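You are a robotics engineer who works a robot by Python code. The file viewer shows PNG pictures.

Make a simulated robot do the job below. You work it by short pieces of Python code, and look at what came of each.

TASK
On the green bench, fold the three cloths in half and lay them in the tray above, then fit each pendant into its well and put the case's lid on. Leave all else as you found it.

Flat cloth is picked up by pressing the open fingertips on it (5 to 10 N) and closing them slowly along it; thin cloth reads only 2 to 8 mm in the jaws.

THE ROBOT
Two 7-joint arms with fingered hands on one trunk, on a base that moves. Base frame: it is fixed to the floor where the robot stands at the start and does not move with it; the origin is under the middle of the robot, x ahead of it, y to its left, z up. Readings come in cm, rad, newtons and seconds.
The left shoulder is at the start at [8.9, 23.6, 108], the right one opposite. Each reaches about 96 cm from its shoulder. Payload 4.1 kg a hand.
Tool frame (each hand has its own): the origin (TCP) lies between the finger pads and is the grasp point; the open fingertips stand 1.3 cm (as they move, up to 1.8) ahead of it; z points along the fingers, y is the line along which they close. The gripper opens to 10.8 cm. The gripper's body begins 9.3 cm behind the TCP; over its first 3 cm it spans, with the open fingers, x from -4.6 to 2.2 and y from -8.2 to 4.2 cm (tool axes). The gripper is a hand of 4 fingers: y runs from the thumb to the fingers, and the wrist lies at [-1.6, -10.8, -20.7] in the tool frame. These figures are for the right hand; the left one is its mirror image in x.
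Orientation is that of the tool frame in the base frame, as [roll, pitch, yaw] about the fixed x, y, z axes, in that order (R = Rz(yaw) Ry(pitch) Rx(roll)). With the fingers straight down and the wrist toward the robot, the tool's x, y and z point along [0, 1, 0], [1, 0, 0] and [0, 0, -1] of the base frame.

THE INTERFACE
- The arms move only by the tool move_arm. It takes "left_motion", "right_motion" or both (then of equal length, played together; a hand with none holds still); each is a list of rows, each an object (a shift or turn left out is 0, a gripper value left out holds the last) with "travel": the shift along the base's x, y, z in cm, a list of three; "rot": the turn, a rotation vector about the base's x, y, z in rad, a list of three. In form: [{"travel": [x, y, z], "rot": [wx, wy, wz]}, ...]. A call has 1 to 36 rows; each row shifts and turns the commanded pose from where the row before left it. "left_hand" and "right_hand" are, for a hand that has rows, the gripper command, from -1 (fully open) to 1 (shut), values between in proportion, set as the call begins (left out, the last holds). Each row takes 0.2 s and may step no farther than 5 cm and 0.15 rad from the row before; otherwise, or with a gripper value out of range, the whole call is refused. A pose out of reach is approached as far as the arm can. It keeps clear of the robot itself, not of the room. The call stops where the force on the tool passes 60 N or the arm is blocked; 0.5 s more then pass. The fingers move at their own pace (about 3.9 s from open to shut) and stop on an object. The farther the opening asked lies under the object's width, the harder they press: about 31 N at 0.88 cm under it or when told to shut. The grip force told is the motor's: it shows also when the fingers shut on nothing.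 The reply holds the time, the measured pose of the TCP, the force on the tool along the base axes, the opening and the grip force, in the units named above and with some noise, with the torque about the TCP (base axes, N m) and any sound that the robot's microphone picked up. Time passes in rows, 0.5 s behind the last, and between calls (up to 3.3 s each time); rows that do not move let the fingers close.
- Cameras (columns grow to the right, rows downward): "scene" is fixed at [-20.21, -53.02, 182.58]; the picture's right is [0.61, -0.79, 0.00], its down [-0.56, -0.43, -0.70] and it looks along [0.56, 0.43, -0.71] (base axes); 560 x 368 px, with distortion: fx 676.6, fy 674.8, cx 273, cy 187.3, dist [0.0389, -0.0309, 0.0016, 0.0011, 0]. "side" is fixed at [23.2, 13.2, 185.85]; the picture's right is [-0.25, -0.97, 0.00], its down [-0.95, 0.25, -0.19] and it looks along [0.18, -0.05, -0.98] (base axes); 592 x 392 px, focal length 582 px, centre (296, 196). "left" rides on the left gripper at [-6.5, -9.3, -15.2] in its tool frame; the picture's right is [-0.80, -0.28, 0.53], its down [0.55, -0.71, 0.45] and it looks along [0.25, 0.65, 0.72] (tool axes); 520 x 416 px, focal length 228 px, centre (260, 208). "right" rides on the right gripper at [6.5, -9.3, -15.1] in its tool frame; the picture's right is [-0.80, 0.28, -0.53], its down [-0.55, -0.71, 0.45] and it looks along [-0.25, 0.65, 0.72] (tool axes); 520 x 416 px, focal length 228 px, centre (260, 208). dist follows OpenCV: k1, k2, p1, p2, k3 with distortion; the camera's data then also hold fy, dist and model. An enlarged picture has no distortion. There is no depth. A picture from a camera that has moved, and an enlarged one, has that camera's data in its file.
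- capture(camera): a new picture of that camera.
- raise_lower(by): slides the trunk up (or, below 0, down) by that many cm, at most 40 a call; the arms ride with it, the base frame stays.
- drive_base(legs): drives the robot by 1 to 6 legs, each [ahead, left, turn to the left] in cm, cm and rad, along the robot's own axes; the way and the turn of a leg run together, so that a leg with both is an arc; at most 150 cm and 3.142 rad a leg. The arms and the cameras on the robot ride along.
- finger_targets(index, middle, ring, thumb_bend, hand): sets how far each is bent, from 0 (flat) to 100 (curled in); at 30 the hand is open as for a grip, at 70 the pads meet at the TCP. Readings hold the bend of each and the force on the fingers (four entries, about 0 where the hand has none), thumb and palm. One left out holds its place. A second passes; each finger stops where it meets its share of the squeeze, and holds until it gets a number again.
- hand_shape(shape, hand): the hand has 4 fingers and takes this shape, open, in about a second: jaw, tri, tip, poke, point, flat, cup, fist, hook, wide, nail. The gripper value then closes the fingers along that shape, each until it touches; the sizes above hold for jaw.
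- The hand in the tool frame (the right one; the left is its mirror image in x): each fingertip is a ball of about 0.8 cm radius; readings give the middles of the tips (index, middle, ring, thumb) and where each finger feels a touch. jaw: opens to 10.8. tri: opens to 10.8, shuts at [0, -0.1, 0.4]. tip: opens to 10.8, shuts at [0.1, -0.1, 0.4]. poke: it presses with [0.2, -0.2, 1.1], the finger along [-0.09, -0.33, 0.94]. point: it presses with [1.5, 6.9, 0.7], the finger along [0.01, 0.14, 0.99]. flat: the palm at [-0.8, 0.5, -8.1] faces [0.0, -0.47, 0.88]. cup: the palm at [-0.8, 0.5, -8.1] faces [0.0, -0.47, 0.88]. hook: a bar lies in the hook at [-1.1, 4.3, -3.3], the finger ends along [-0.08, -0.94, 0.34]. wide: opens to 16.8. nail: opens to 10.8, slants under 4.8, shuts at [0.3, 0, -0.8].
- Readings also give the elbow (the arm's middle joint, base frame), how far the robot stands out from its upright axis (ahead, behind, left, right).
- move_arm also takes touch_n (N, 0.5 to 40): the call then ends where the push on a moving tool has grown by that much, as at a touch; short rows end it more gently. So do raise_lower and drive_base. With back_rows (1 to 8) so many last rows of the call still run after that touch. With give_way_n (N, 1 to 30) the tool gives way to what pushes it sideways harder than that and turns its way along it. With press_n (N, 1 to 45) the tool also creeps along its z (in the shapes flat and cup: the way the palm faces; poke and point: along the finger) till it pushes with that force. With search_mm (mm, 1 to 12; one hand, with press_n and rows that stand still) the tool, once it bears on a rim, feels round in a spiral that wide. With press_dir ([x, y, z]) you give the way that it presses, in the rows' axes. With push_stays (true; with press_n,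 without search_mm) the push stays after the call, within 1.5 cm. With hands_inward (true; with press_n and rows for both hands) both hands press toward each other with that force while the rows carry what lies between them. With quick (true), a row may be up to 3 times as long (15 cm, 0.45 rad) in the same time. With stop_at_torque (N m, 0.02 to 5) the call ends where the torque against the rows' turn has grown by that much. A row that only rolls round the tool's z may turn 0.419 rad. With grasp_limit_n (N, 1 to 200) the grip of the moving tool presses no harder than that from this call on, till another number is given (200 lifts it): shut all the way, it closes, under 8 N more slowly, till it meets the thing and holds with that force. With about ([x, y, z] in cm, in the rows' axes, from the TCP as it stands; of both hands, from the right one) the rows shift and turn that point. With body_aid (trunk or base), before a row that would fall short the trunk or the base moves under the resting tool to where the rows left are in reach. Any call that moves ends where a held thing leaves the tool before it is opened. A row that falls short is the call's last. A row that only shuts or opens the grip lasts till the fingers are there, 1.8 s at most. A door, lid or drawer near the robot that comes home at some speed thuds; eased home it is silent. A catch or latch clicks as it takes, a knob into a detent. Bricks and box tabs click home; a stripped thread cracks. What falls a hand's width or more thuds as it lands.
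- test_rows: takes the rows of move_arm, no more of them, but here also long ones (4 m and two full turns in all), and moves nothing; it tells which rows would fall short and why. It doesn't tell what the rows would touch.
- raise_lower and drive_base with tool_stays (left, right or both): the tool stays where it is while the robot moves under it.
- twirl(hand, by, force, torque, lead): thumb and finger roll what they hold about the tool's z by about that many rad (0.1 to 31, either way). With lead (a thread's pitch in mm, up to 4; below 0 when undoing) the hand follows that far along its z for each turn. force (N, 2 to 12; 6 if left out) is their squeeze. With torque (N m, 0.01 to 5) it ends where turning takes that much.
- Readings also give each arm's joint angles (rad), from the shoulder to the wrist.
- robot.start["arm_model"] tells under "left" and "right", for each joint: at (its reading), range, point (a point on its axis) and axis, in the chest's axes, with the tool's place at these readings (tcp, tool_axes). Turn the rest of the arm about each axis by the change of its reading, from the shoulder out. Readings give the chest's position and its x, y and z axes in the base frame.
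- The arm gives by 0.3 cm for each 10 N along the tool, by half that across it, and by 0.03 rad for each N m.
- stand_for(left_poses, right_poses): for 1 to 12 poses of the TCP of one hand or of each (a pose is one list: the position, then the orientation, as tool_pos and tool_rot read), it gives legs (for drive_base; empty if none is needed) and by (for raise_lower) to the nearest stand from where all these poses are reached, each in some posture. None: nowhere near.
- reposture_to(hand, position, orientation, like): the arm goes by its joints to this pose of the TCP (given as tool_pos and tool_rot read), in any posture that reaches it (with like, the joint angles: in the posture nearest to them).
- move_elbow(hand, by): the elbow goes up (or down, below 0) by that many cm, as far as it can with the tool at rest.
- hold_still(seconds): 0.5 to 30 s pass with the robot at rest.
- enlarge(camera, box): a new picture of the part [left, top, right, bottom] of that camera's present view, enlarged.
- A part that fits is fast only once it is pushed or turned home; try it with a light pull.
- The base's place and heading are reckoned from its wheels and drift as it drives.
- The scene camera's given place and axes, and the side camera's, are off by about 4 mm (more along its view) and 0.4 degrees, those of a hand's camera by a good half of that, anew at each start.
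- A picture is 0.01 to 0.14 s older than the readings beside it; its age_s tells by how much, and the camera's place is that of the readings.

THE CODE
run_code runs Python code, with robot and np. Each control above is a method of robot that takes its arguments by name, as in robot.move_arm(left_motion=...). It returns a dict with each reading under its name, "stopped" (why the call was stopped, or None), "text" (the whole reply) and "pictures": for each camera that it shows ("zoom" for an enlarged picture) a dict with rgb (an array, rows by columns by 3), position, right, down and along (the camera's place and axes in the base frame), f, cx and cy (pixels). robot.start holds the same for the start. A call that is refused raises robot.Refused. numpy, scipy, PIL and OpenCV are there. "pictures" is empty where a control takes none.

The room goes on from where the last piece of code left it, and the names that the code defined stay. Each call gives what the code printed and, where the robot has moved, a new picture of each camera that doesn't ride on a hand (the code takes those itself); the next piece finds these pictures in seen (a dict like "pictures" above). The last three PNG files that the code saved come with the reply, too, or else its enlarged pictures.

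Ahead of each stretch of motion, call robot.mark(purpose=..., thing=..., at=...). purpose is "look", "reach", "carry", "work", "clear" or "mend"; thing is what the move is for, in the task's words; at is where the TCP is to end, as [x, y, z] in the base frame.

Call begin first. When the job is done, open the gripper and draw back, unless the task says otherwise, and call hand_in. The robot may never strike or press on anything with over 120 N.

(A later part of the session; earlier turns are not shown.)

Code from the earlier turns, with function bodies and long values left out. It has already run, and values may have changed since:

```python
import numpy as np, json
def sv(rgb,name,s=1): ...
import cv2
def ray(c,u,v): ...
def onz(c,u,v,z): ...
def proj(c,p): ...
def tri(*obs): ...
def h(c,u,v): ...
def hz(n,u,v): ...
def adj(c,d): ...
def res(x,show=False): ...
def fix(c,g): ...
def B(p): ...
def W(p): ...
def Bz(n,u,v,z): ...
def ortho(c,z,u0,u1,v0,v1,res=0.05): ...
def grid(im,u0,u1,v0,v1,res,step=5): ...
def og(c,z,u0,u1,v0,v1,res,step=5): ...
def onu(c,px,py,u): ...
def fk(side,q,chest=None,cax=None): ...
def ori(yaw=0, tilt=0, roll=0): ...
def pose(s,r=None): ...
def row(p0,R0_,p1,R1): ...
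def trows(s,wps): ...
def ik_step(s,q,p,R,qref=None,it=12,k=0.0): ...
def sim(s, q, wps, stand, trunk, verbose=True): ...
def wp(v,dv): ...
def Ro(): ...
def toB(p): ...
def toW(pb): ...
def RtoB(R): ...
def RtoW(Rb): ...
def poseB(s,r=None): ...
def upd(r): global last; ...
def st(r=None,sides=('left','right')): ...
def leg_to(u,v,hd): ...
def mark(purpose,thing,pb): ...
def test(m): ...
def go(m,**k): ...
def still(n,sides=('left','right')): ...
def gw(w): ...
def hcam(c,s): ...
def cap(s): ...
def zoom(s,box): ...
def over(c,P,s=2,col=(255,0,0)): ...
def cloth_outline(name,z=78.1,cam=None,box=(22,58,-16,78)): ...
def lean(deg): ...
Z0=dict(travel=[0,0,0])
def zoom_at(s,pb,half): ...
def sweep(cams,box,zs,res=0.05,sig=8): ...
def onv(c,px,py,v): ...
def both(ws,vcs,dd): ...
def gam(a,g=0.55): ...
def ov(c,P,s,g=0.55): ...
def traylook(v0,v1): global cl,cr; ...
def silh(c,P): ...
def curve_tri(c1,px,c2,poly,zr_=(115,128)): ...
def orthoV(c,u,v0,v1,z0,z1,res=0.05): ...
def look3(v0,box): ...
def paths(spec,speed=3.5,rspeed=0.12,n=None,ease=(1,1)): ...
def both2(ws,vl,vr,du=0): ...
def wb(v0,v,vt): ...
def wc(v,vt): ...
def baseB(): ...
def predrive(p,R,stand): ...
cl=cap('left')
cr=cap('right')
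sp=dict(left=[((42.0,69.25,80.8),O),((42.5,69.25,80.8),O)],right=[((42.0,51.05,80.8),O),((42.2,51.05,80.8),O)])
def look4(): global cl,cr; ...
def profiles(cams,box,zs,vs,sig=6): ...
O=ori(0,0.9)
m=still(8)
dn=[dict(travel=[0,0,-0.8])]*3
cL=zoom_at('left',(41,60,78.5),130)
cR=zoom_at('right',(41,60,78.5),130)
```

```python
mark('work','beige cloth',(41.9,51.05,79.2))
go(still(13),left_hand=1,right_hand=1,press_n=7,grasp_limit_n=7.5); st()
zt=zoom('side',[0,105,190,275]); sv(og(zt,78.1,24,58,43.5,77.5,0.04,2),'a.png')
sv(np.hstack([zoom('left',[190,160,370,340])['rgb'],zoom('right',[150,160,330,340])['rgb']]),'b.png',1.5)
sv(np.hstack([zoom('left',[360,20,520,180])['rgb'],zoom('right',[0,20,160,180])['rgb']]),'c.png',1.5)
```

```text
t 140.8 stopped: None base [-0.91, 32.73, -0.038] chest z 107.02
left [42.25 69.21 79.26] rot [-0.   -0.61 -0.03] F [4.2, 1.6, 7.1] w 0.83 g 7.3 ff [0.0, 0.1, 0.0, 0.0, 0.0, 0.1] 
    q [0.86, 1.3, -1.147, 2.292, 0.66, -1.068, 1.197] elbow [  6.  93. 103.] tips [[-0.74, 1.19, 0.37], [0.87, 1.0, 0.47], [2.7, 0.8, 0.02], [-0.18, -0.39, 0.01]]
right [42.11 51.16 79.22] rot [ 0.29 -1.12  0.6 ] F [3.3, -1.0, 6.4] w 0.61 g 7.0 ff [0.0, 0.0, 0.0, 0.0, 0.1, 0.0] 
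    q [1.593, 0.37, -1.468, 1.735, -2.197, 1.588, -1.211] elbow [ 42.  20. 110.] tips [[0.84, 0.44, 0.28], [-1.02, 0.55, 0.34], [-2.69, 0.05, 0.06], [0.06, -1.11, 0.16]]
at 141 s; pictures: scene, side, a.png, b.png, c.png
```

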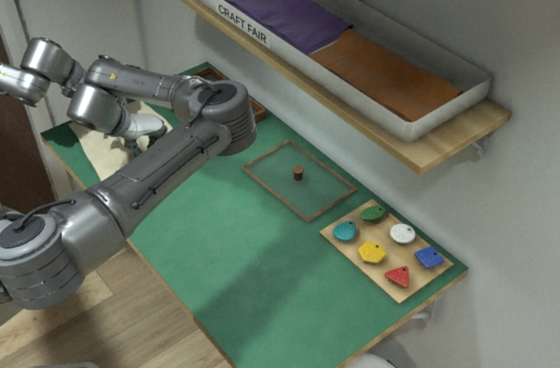

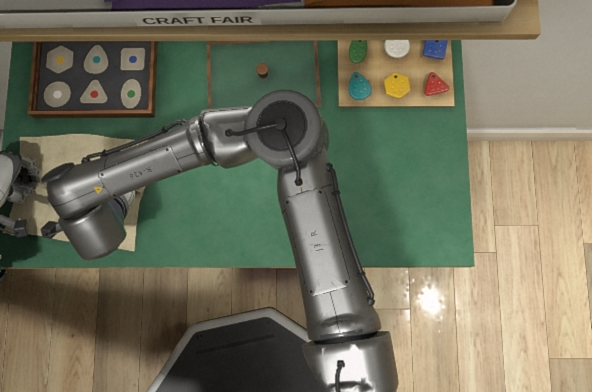

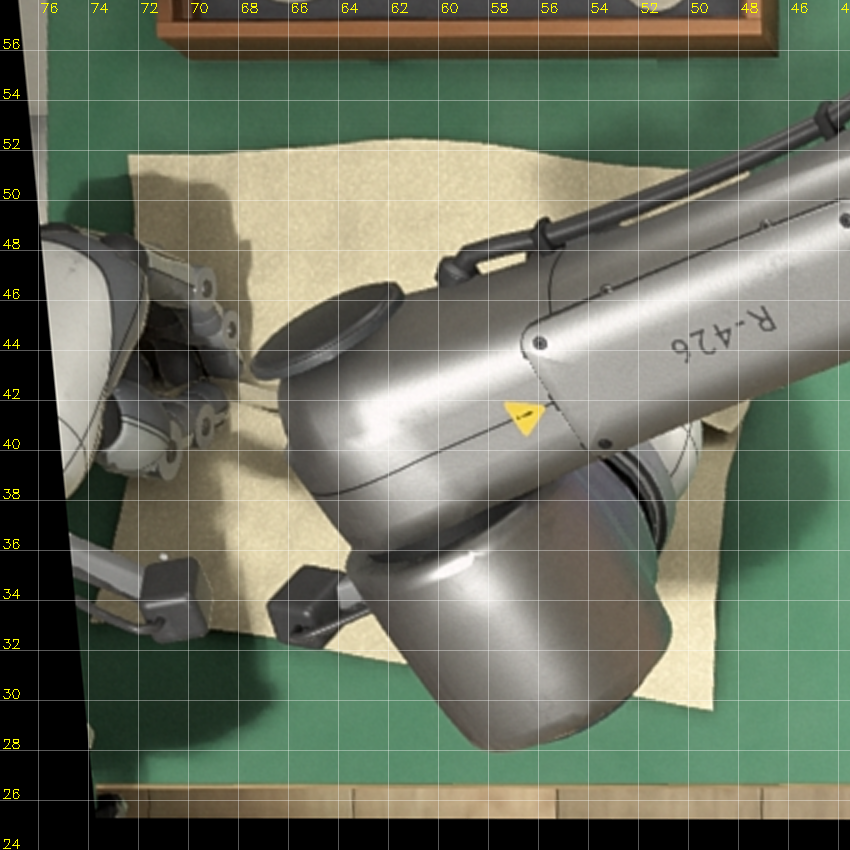

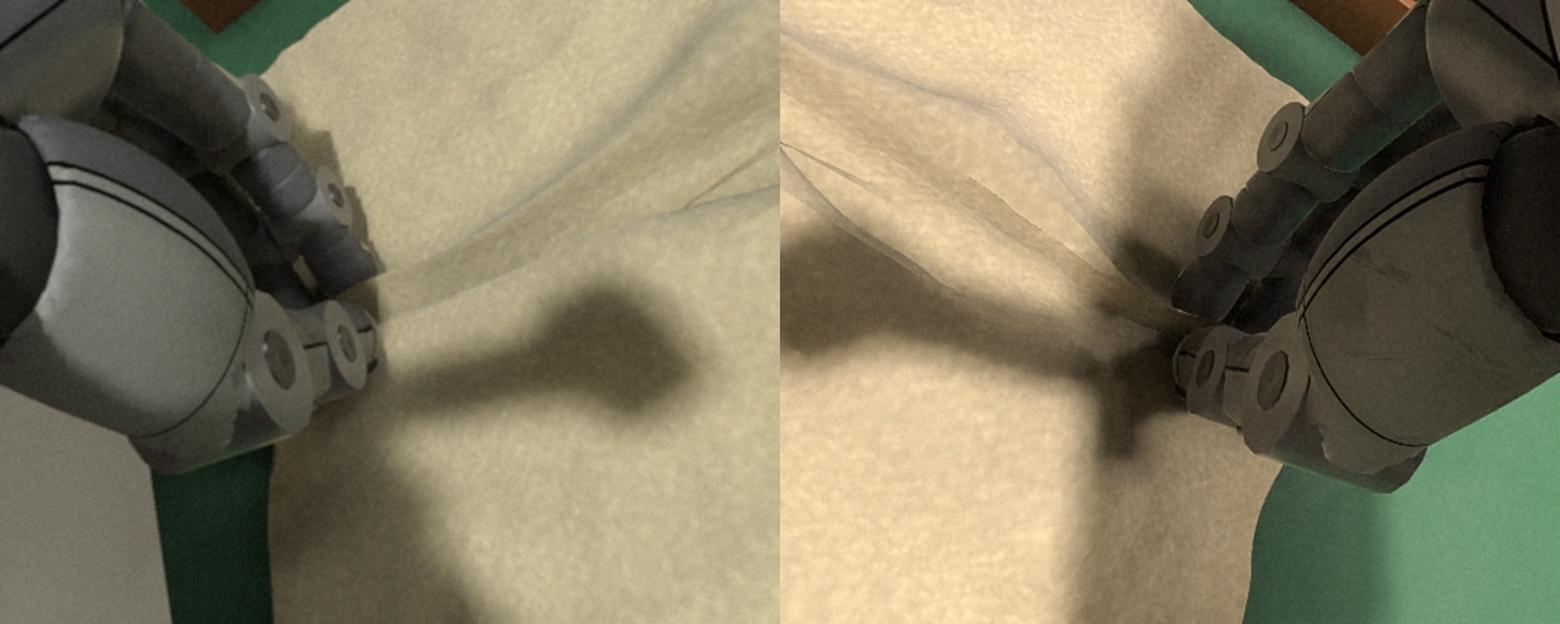

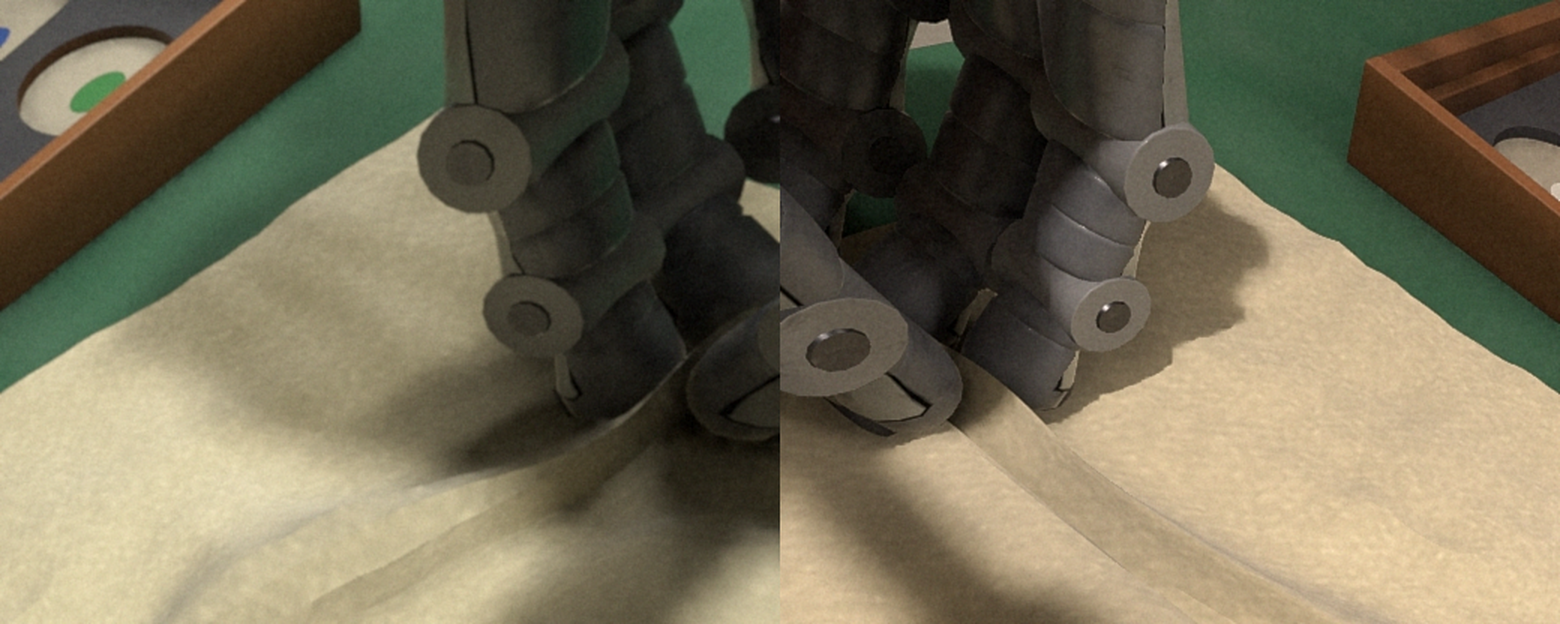

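```python
mark('work','beige cloth',(42.3,51.05,93))
sp=dict(left=[((42.1,69.25,83.5),ori(0,1))],right=[((42.3,51.1,83.5),ori(0,1))])
go(paths(sp,speed=0.9,ease=(1,0))); st()
zt=zoom('side',[0,105,190,275]); sv(og(zt,78.1,24,58,43.5,77.5,0.04,2),'a.png')
cl=cap('left'); cr=cap('right'); sv(np.hstack([cl['rgb'],cr['rgb']]),'b.png',1.5)
sv(np.hstack([zoom('left',[360,20,520,180])['rgb'],zoom('right',[0,20,160,180])['rgb']]),'c.png',1.5)
```

```text
t 142.7 stopped: None base [-0.91, 32.72, -0.038] chest z 107.01
left [41.94 69.28 83.21] rot [-0.11 -0.32  0.09] F [1.4, 0.6, 0.3] w 0.48 g 8.0 ff [0.1, 0.0, 0.1, 0.0, 0.0, 0.1] 
    q [0.927, 1.347, -1.108, 2.335, 0.778, -1.105, 1.178] elbow [  5.  94. 106.] tips [[-0.87, 1.06, 0.28], [1.02, 0.73, 0.4], [2.69, 0.6, 0.02], [-0.18, -0.39, 0.01]]
right [42.13 51.1  83.21] rot [-0.12 -0.72 -0.26] F [0.4, -0.1, -0.7] w 0.0 g 7.5 ff [0.1, 0.0, 0.1, 0.0, 0.1, 0.0] 
    q [1.649, 0.398, -1.422, 1.744, -2.121, 1.623, -1.236] elbow [ 42.  19. 113.] tips [[0.83, 0.32, 0.38], [-0.99, 0.21, 0.36], [-2.69, 0.05, 0.06], [0.09, -1.12, 0.31]]
at 143 s; pictures: scene, side, a.png, b.png, c.png
```

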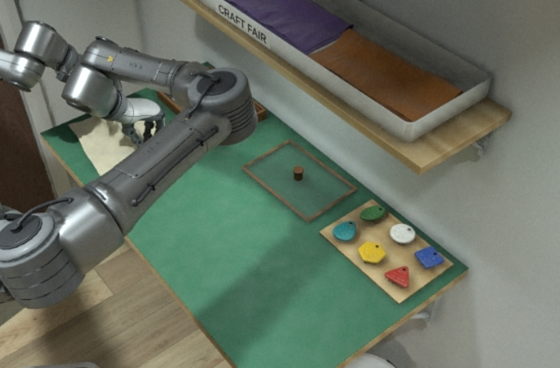

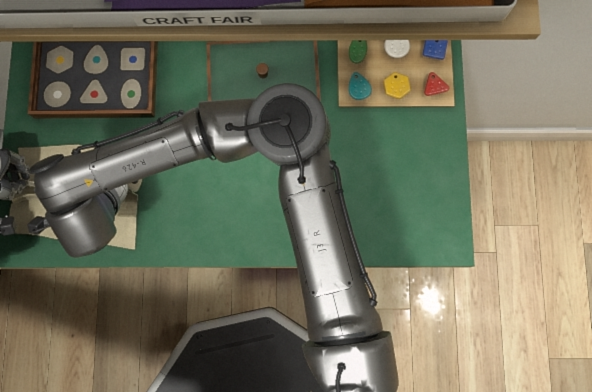

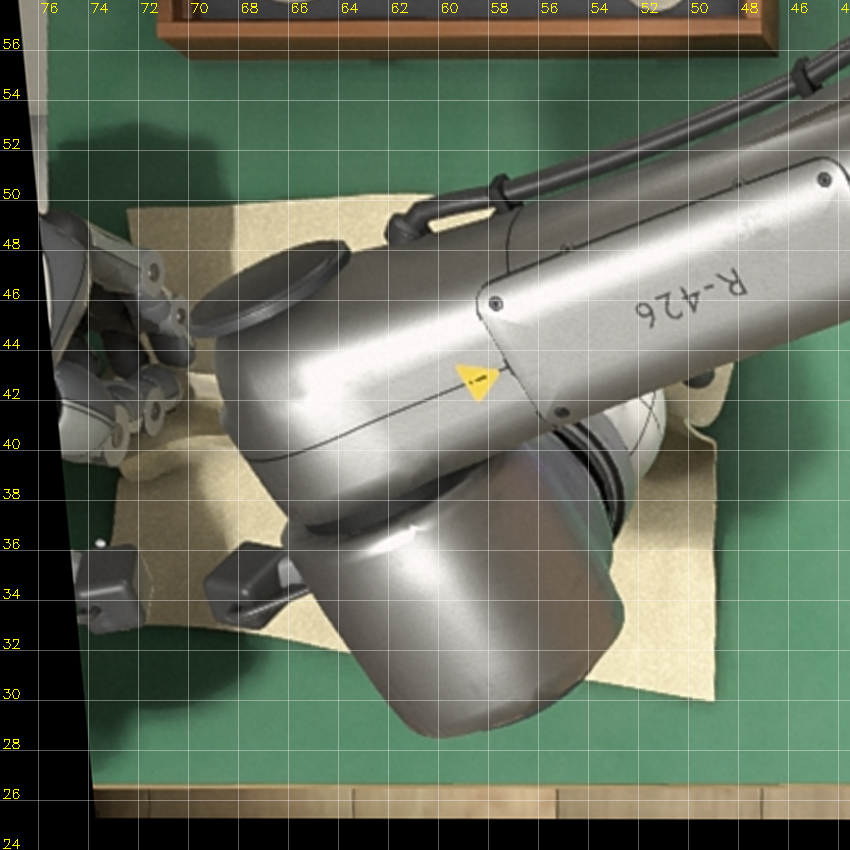

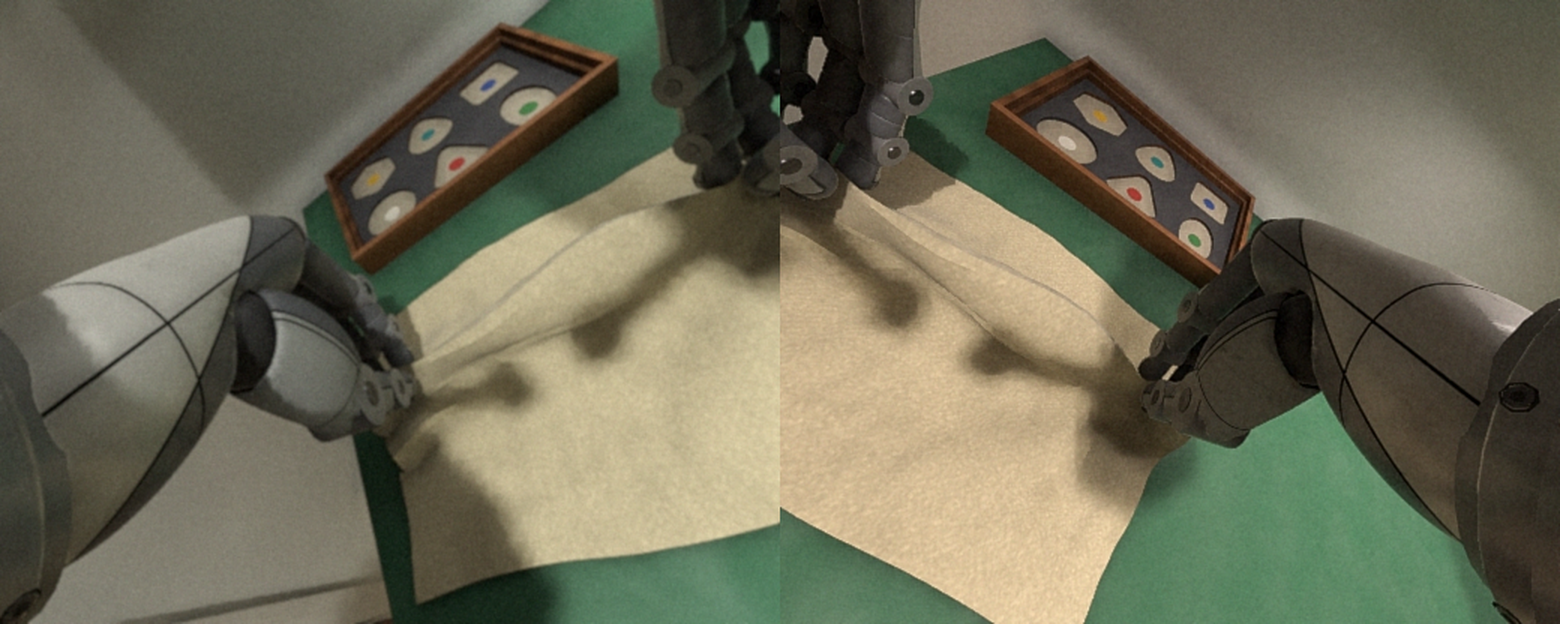

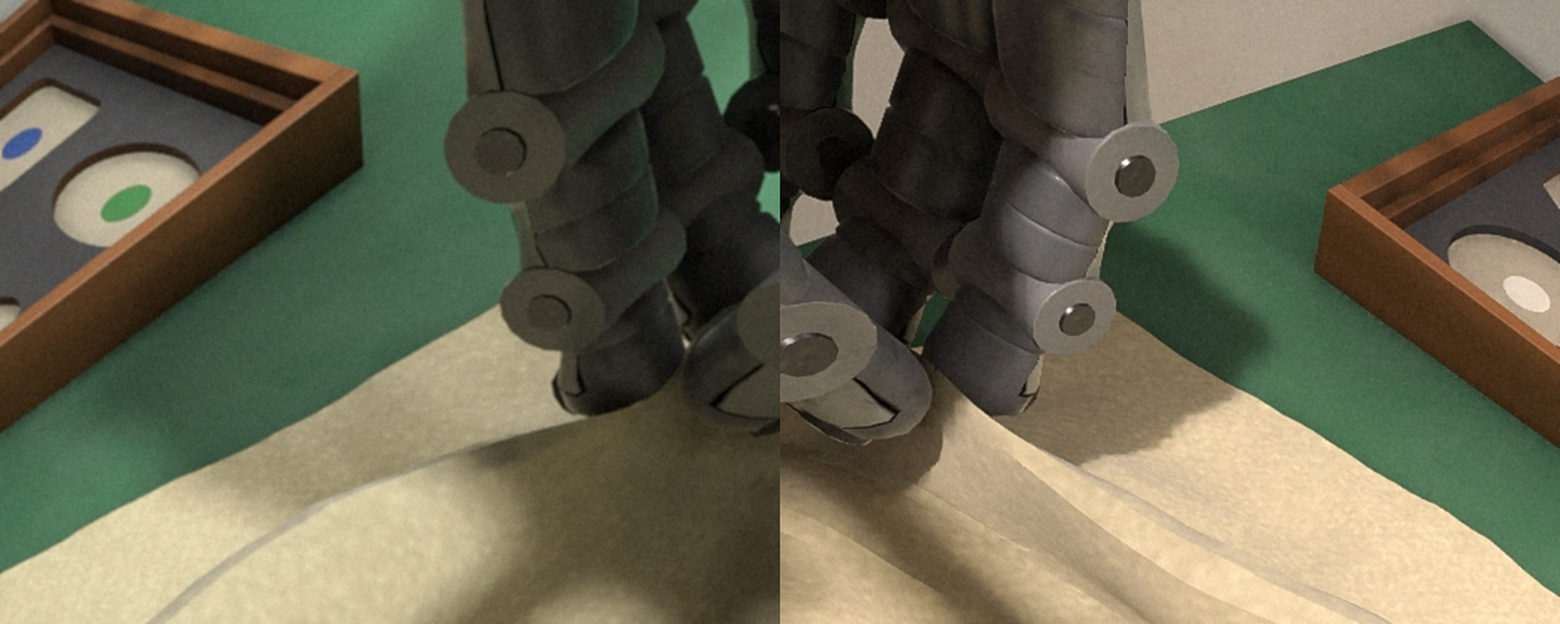

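```python
c0=np.hstack([zoom('left',[430,70,520,150])['rgb'],zoom('right',[0,70,90,150])['rgb']])
sp=dict(left=[((41.8,69.35,94.5),ori(0,1))],right=[((42.4,51.0,94.5),ori(0,1))])
go(paths(sp,speed=1.4)); st()
cl=cap('left'); cr=cap('right'); sv(np.hstack([cl['rgb'],cr['rgb']]),'b.png',1.5)
c1=np.hstack([zoom('left',[430,70,520,150])['rgb'],zoom('right',[0,70,90,150])['rgb']]); sv(gam(np.vstack([c0,c1]),.7),'a.png',1.2)
zs_=zoom('scene',[50,70,190,190]); sv(zs_['rgb'],'c.png',2)
```

```text
t 146.1 stopped: None base [-0.91, 32.72, -0.038] chest z 107.06
left [41.85 69.31 94.4 ] rot [-0.11 -0.89 -0.03] F [0.3, -0.4, 1.5] w 0.49 g 7.6 ff [0.1, 0.1, 0.1, 0.1, 0.1, 0.1] 
    q [1.143, 1.443, -1.009, 2.374, 1.096, -1.19, 1.112] elbow [  5.  94. 112.] tips [[-0.87, 1.06, 0.28], [0.94, 0.76, 0.46], [2.73, 0.55, -0.05], [-0.18, -0.39, 0.01]]
right [42.4  50.94 94.47] rot [-0.12 -0.72 -0.26] F [-1.8, 2.0, 0.8] w 0.0 g 7.4 ff [0.1, 0.1, 0.1, 0.0, 0.0, 0.0] 
    q [1.796, 0.48, -1.306, 1.728, -1.951, 1.693, -1.344] elbow [ 41.  18. 120.] tips [[0.75, 0.22, 0.34], [-0.89, 0.1, 0.36], [-2.69, 0.05, 0.06], [-0.01, -1.19, 0.26]]
at 148 s; pictures: scene, side, b.png, a.png, c.png
```

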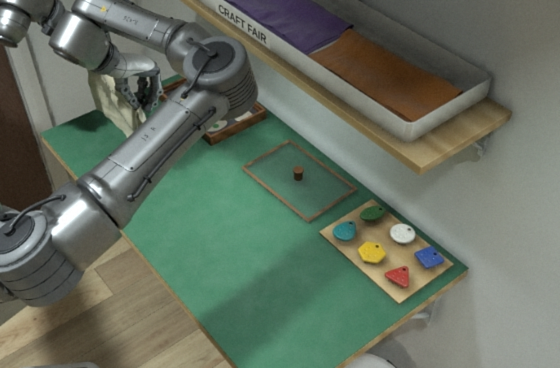

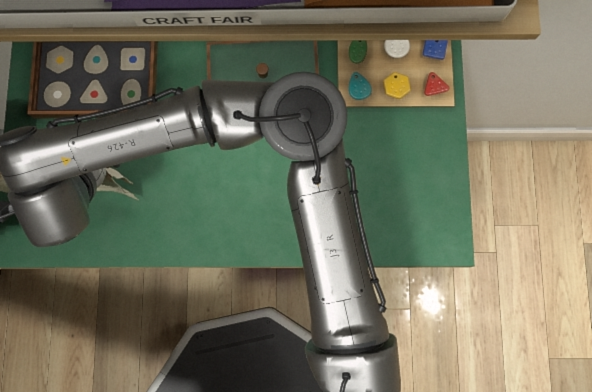

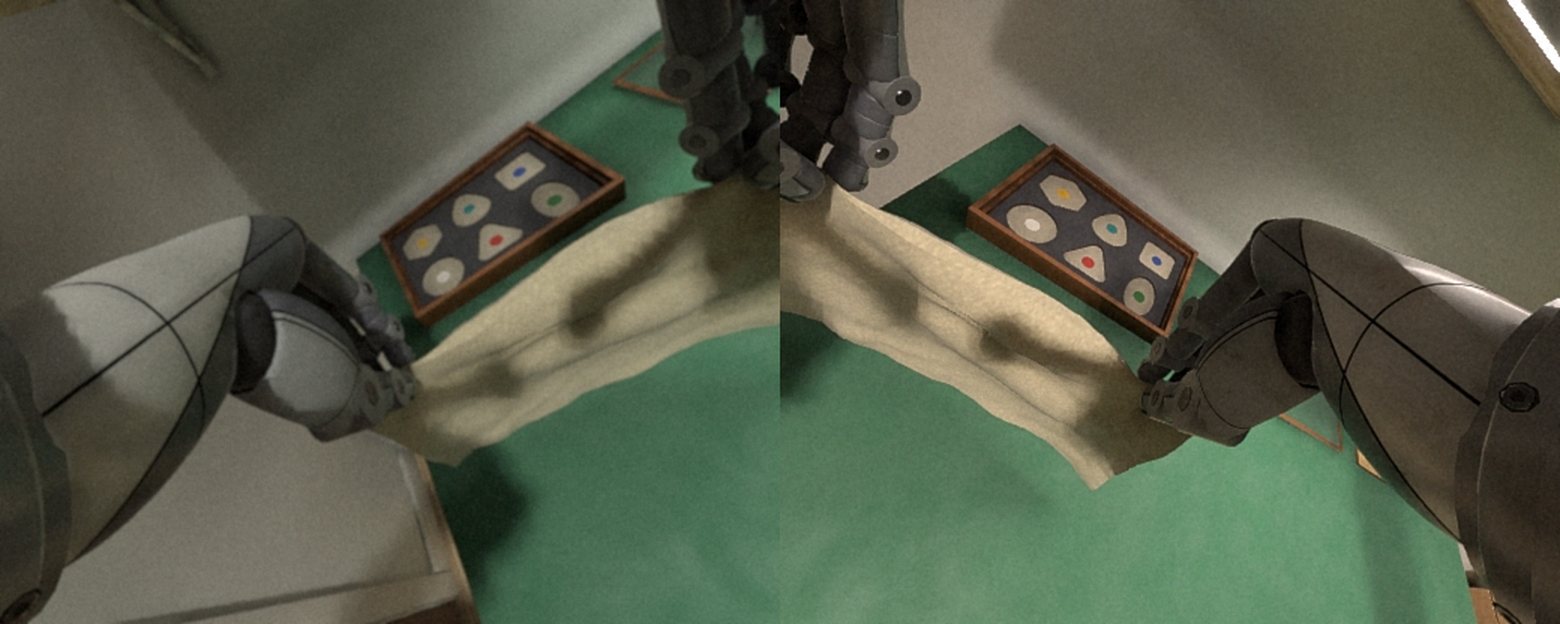

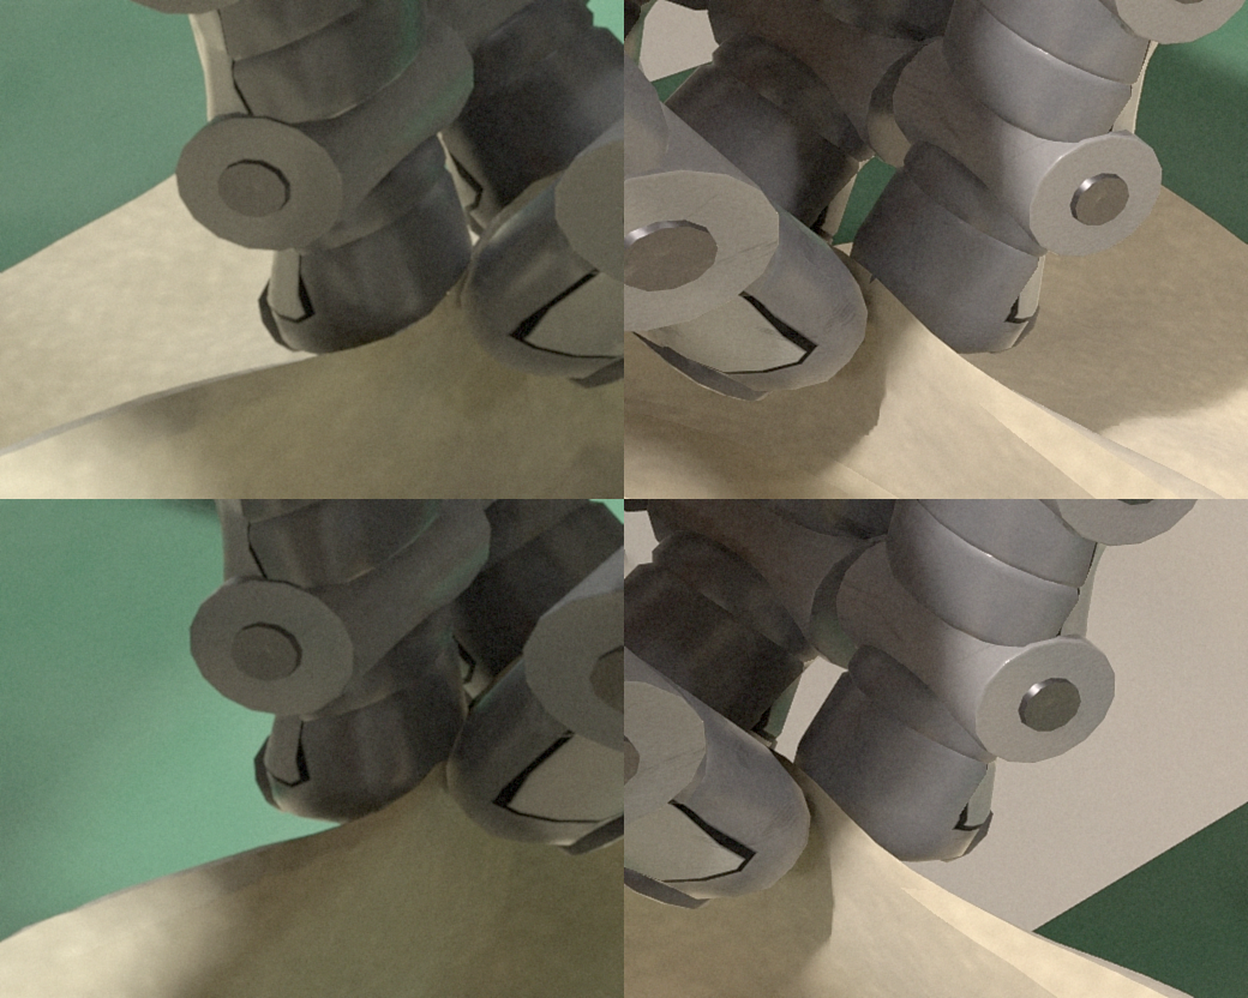

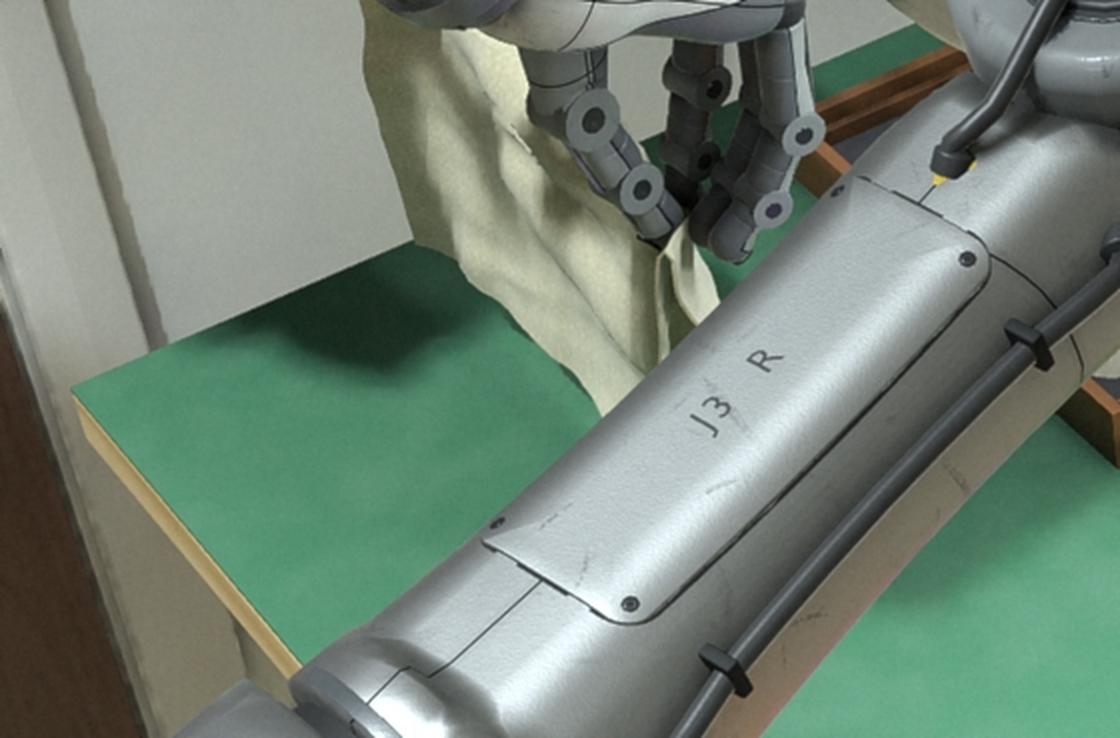

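```python
p,e=tri((zs_,413/2,241/2),(cl,457/1.5,466/1.5)); print('near left',B(p),e)
zt=zoom('side',[70,150,160,210]); sv(zt['rgb'],'a.png',2)
zr=zoom('right',[180,240,300,336]); sv(gam(zr['rgb'],.7),'b.png',2)
```

```text
near left [40.4  72.4  80.24] [0.19 0.19]
at 148 s; pictures: a.png, b.png
```

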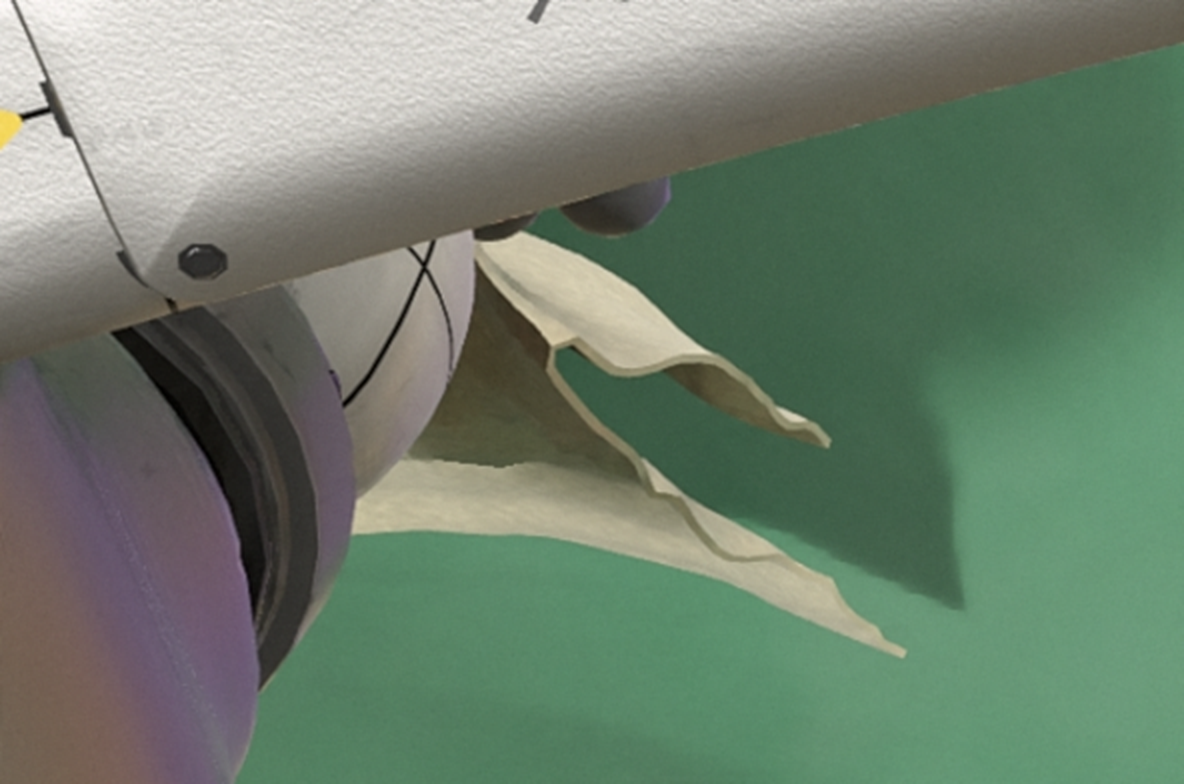

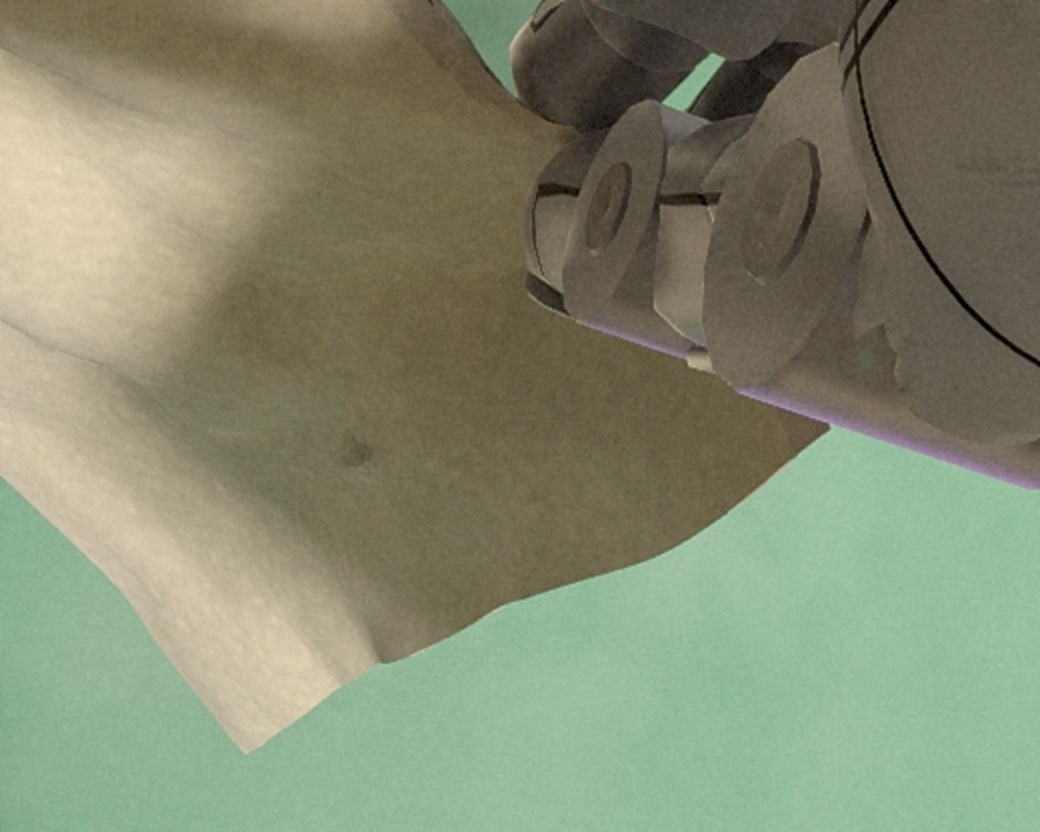

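```python
import inspect
st()
c=cap('scene'); sv(c['rgb'],'a.png',2)
c2=cap('side'); sv(c2['rgb'],'b.png',2)
```

```text
t 146.1 stopped: None base [-0.91, 32.72, -0.038] chest z 107.06
left [41.85 69.31 94.4 ] rot [-0.11 -0.89 -0.03] F [0.3, -0.4, 1.5] w 0.49 g 7.6 ff [0.1, 0.1, 0.1, 0.1, 0.1, 0.1] 
    q [1.143, 1.443, -1.009, 2.374, 1.096, -1.19, 1.112] elbow [  5.  94. 112.] tips [[-0.87, 1.06, 0.28], [0.94, 0.76, 0.46], [2.73, 0.55, -0.05], [-0.18, -0.39, 0.01]]
right [42.4  50.94 94.47] rot [-0.12 -0.72 -0.26] F [-1.8, 2.0, 0.8] w 0.0 g 7.4 ff [0.1, 0.1, 0.1, 0.0, 0.0, 0.0] 
    q [1.796, 0.48, -1.306, 1.728, -1.951, 1.693, -1.344] elbow [ 41.  18. 120.] tips [[0.75, 0.22, 0.34], [-0.89, 0.1, 0.36], [-2.69, 0.05, 0.06], [-0.01, -1.19, 0.26]]
at 148 s; pictures: a.png, b.png
```

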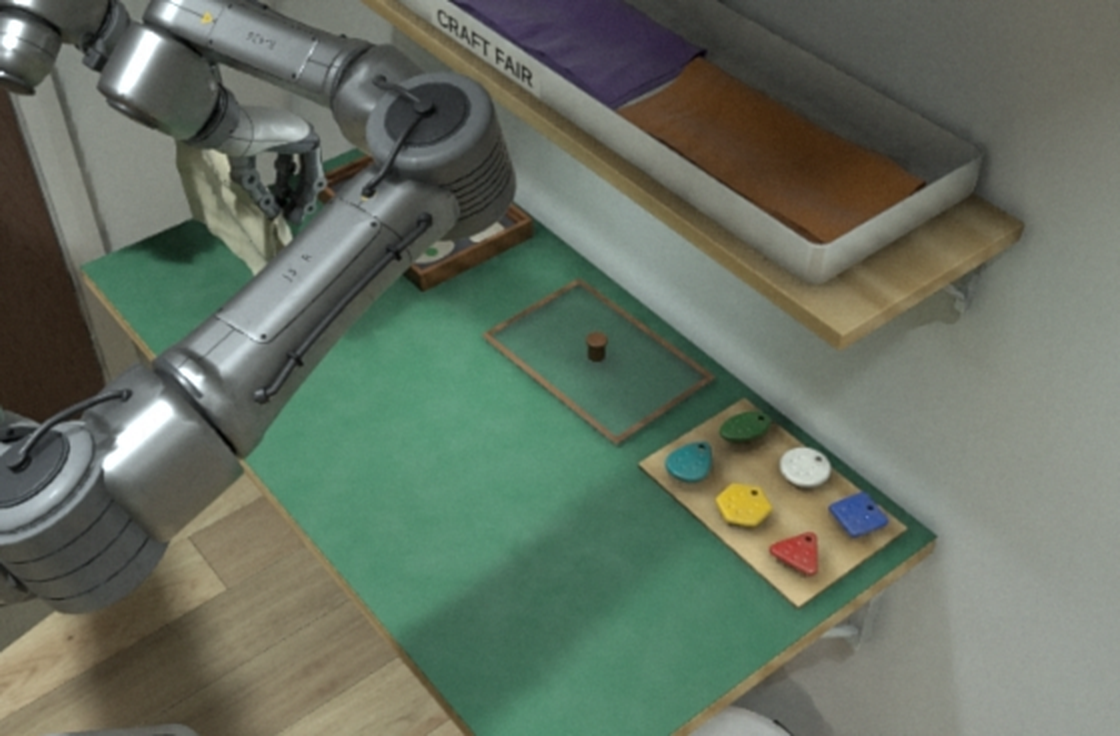

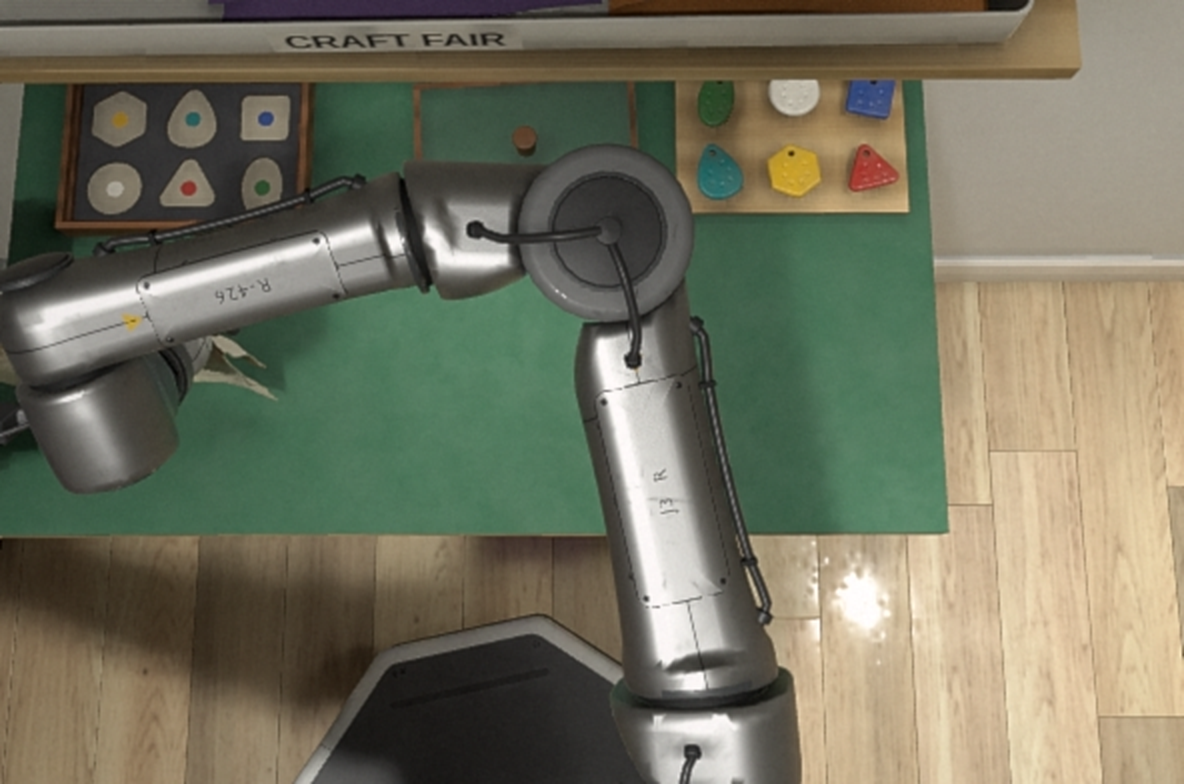

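```python
cl=cap('left'); cr=cap('right')
sv(np.hstack([gam(cl['rgb'],0.7),gam(cr['rgb'],0.7)]),'a.png',2)
zt2=zoom_at('side',(42,47,82),45); sv(gam(zt2['rgb'],0.7),'b.png',2)
zs2=zoom_at('scene',(42,60,86),70); sv(gam(zs2['rgb'],0.7),'c.png',2)
print(zt2['rgb'].shape, zs2['rgb'].shape)
print(both([(43,100,1)],[60],9.2))
print(both2([(43,100,1)],[66.6],[48.2]))
```

```text
(392, 592, 3) (369, 560, 3)
{'left': [((43, 69.2, 100), array([[ 0.  ,  1.  ,  0.02],
       [ 1.  ,  0.  ,  0.  ],
       [ 0.  ,  0.02, -1.  ]]))], 'right': [((43, 50.8, 100), array([[ 0.  ,  1.  ,  0.02],
       [ 1.  ,  0.  ,  0.  ],
       [ 0.  ,  0.02, -1.  ]]))]}
{'left': [((43, [66.6], 100), array([[ 0.  ,  1.  ,  0.02],
       [ 1.  ,  0.  ,  0.  ],
       [ 0.  ,  0.02, -1.  ]]))], 'right': [((43, [48.2], 100), array([[ 0.  ,  1.  ,  0.02],
       [ 1.  ,  0.  ,  0.  ],
       [ 0.  ,  0.02, -1.  ]]))]}
at 148 s; pictures: b.png, c.png
```

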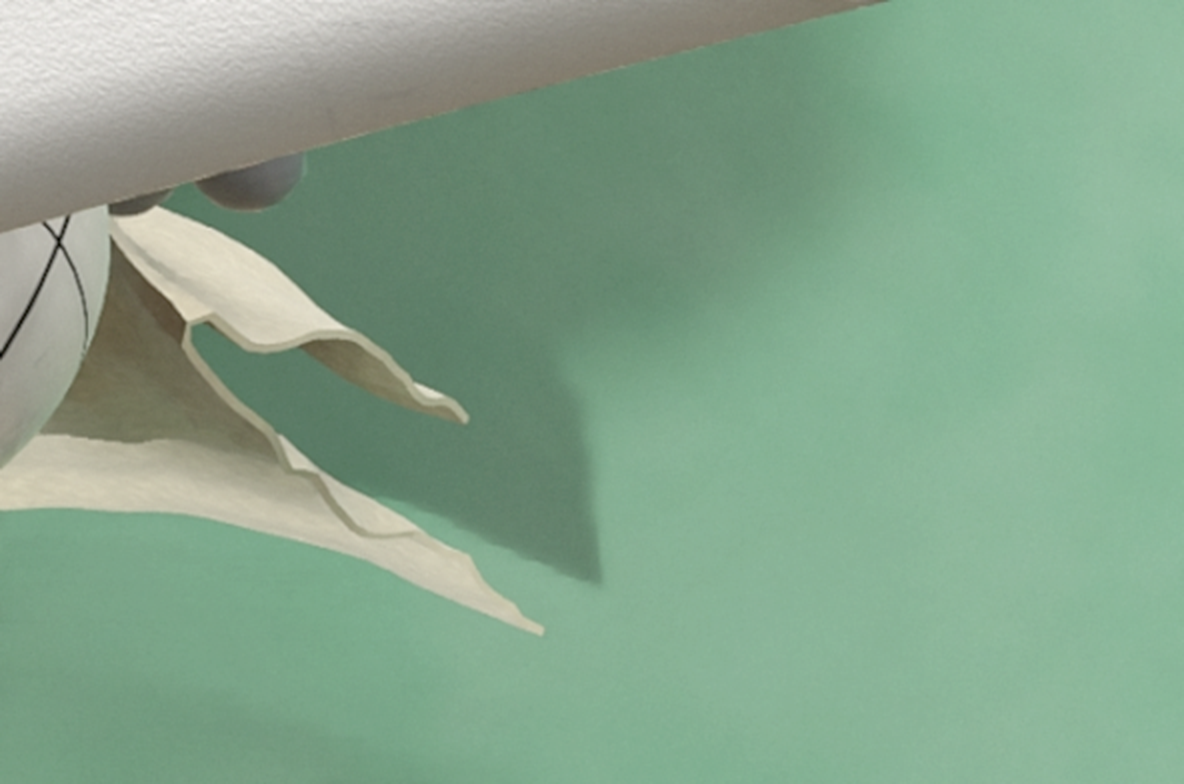

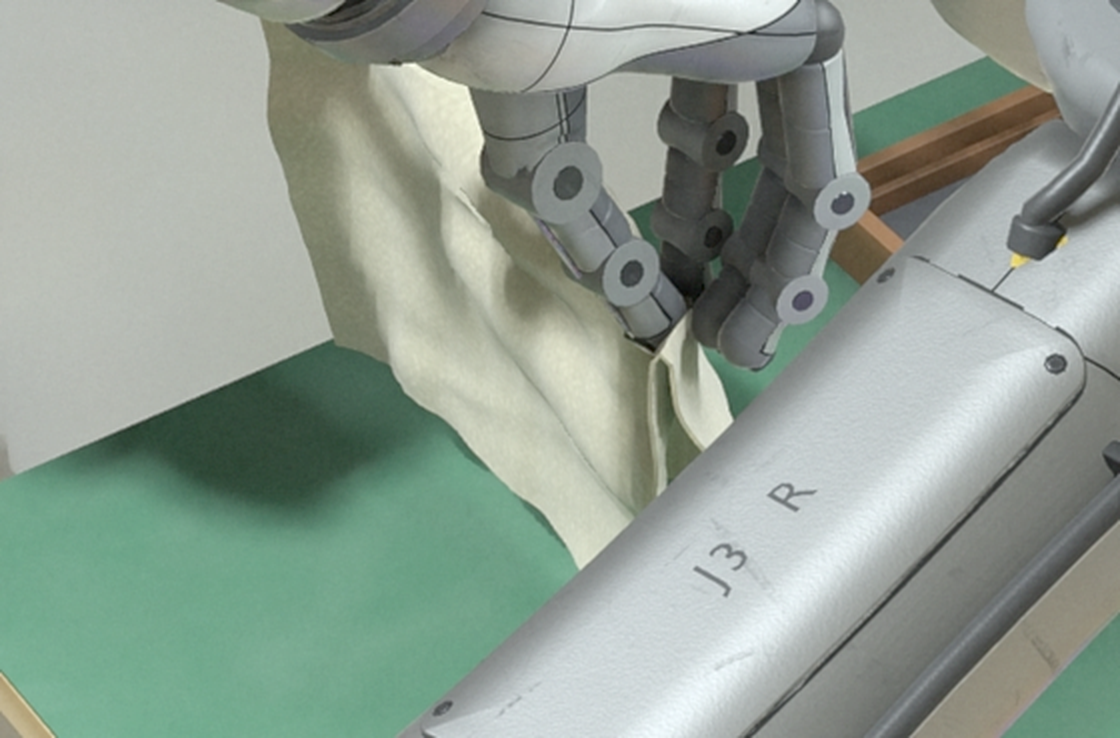

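```python
sv(gam(cl['rgb'],0.7),'a.png',2); sv(gam(cr['rgb'],0.7),'b.png',2)
for nm,px in [('near',(543/2,631/2)),('far',(467/2,420/2))]:
    for z in (79,80,81,82,83,84):
        p=onz(zt2,px[0],px[1],z); print(nm,z,np.round(B(p),2), np.round(proj(cr,p),1))
```

```text
near 79 [39.15 48.34 79.  ] [[200.4 325.6]]
near 80 [38.96 48.06 80.  ] [[204.7 327.5]]
near 81 [38.78 47.79 81.  ] [[209.2 329.4]]
near 82 [38.59 47.51 82.  ] [[213.9 331.5]]
near 83 [38.4  47.23 83.  ] [[219.  333.7]]
near 84 [38.22 46.95 84.  ] [[224.4 336. ]]
far 79 [42.24 49.59 79.  ] [[202.7 297. ]]
far 80 [42.02 49.3  80.  ] [[206.7 298.2]]
far 81 [41.81 49.01 81.  ] [[211.  299.5]]
far 82 [41.59 48.72 82.  ] [[215.5 300.9]]
far 83 [41.38 48.43 83.  ] [[220.3 302.4]]
far 84 [41.16 48.14 84.  ] [[225.4 303.9]]
at 148 s; pictures: a.png, b.png
```

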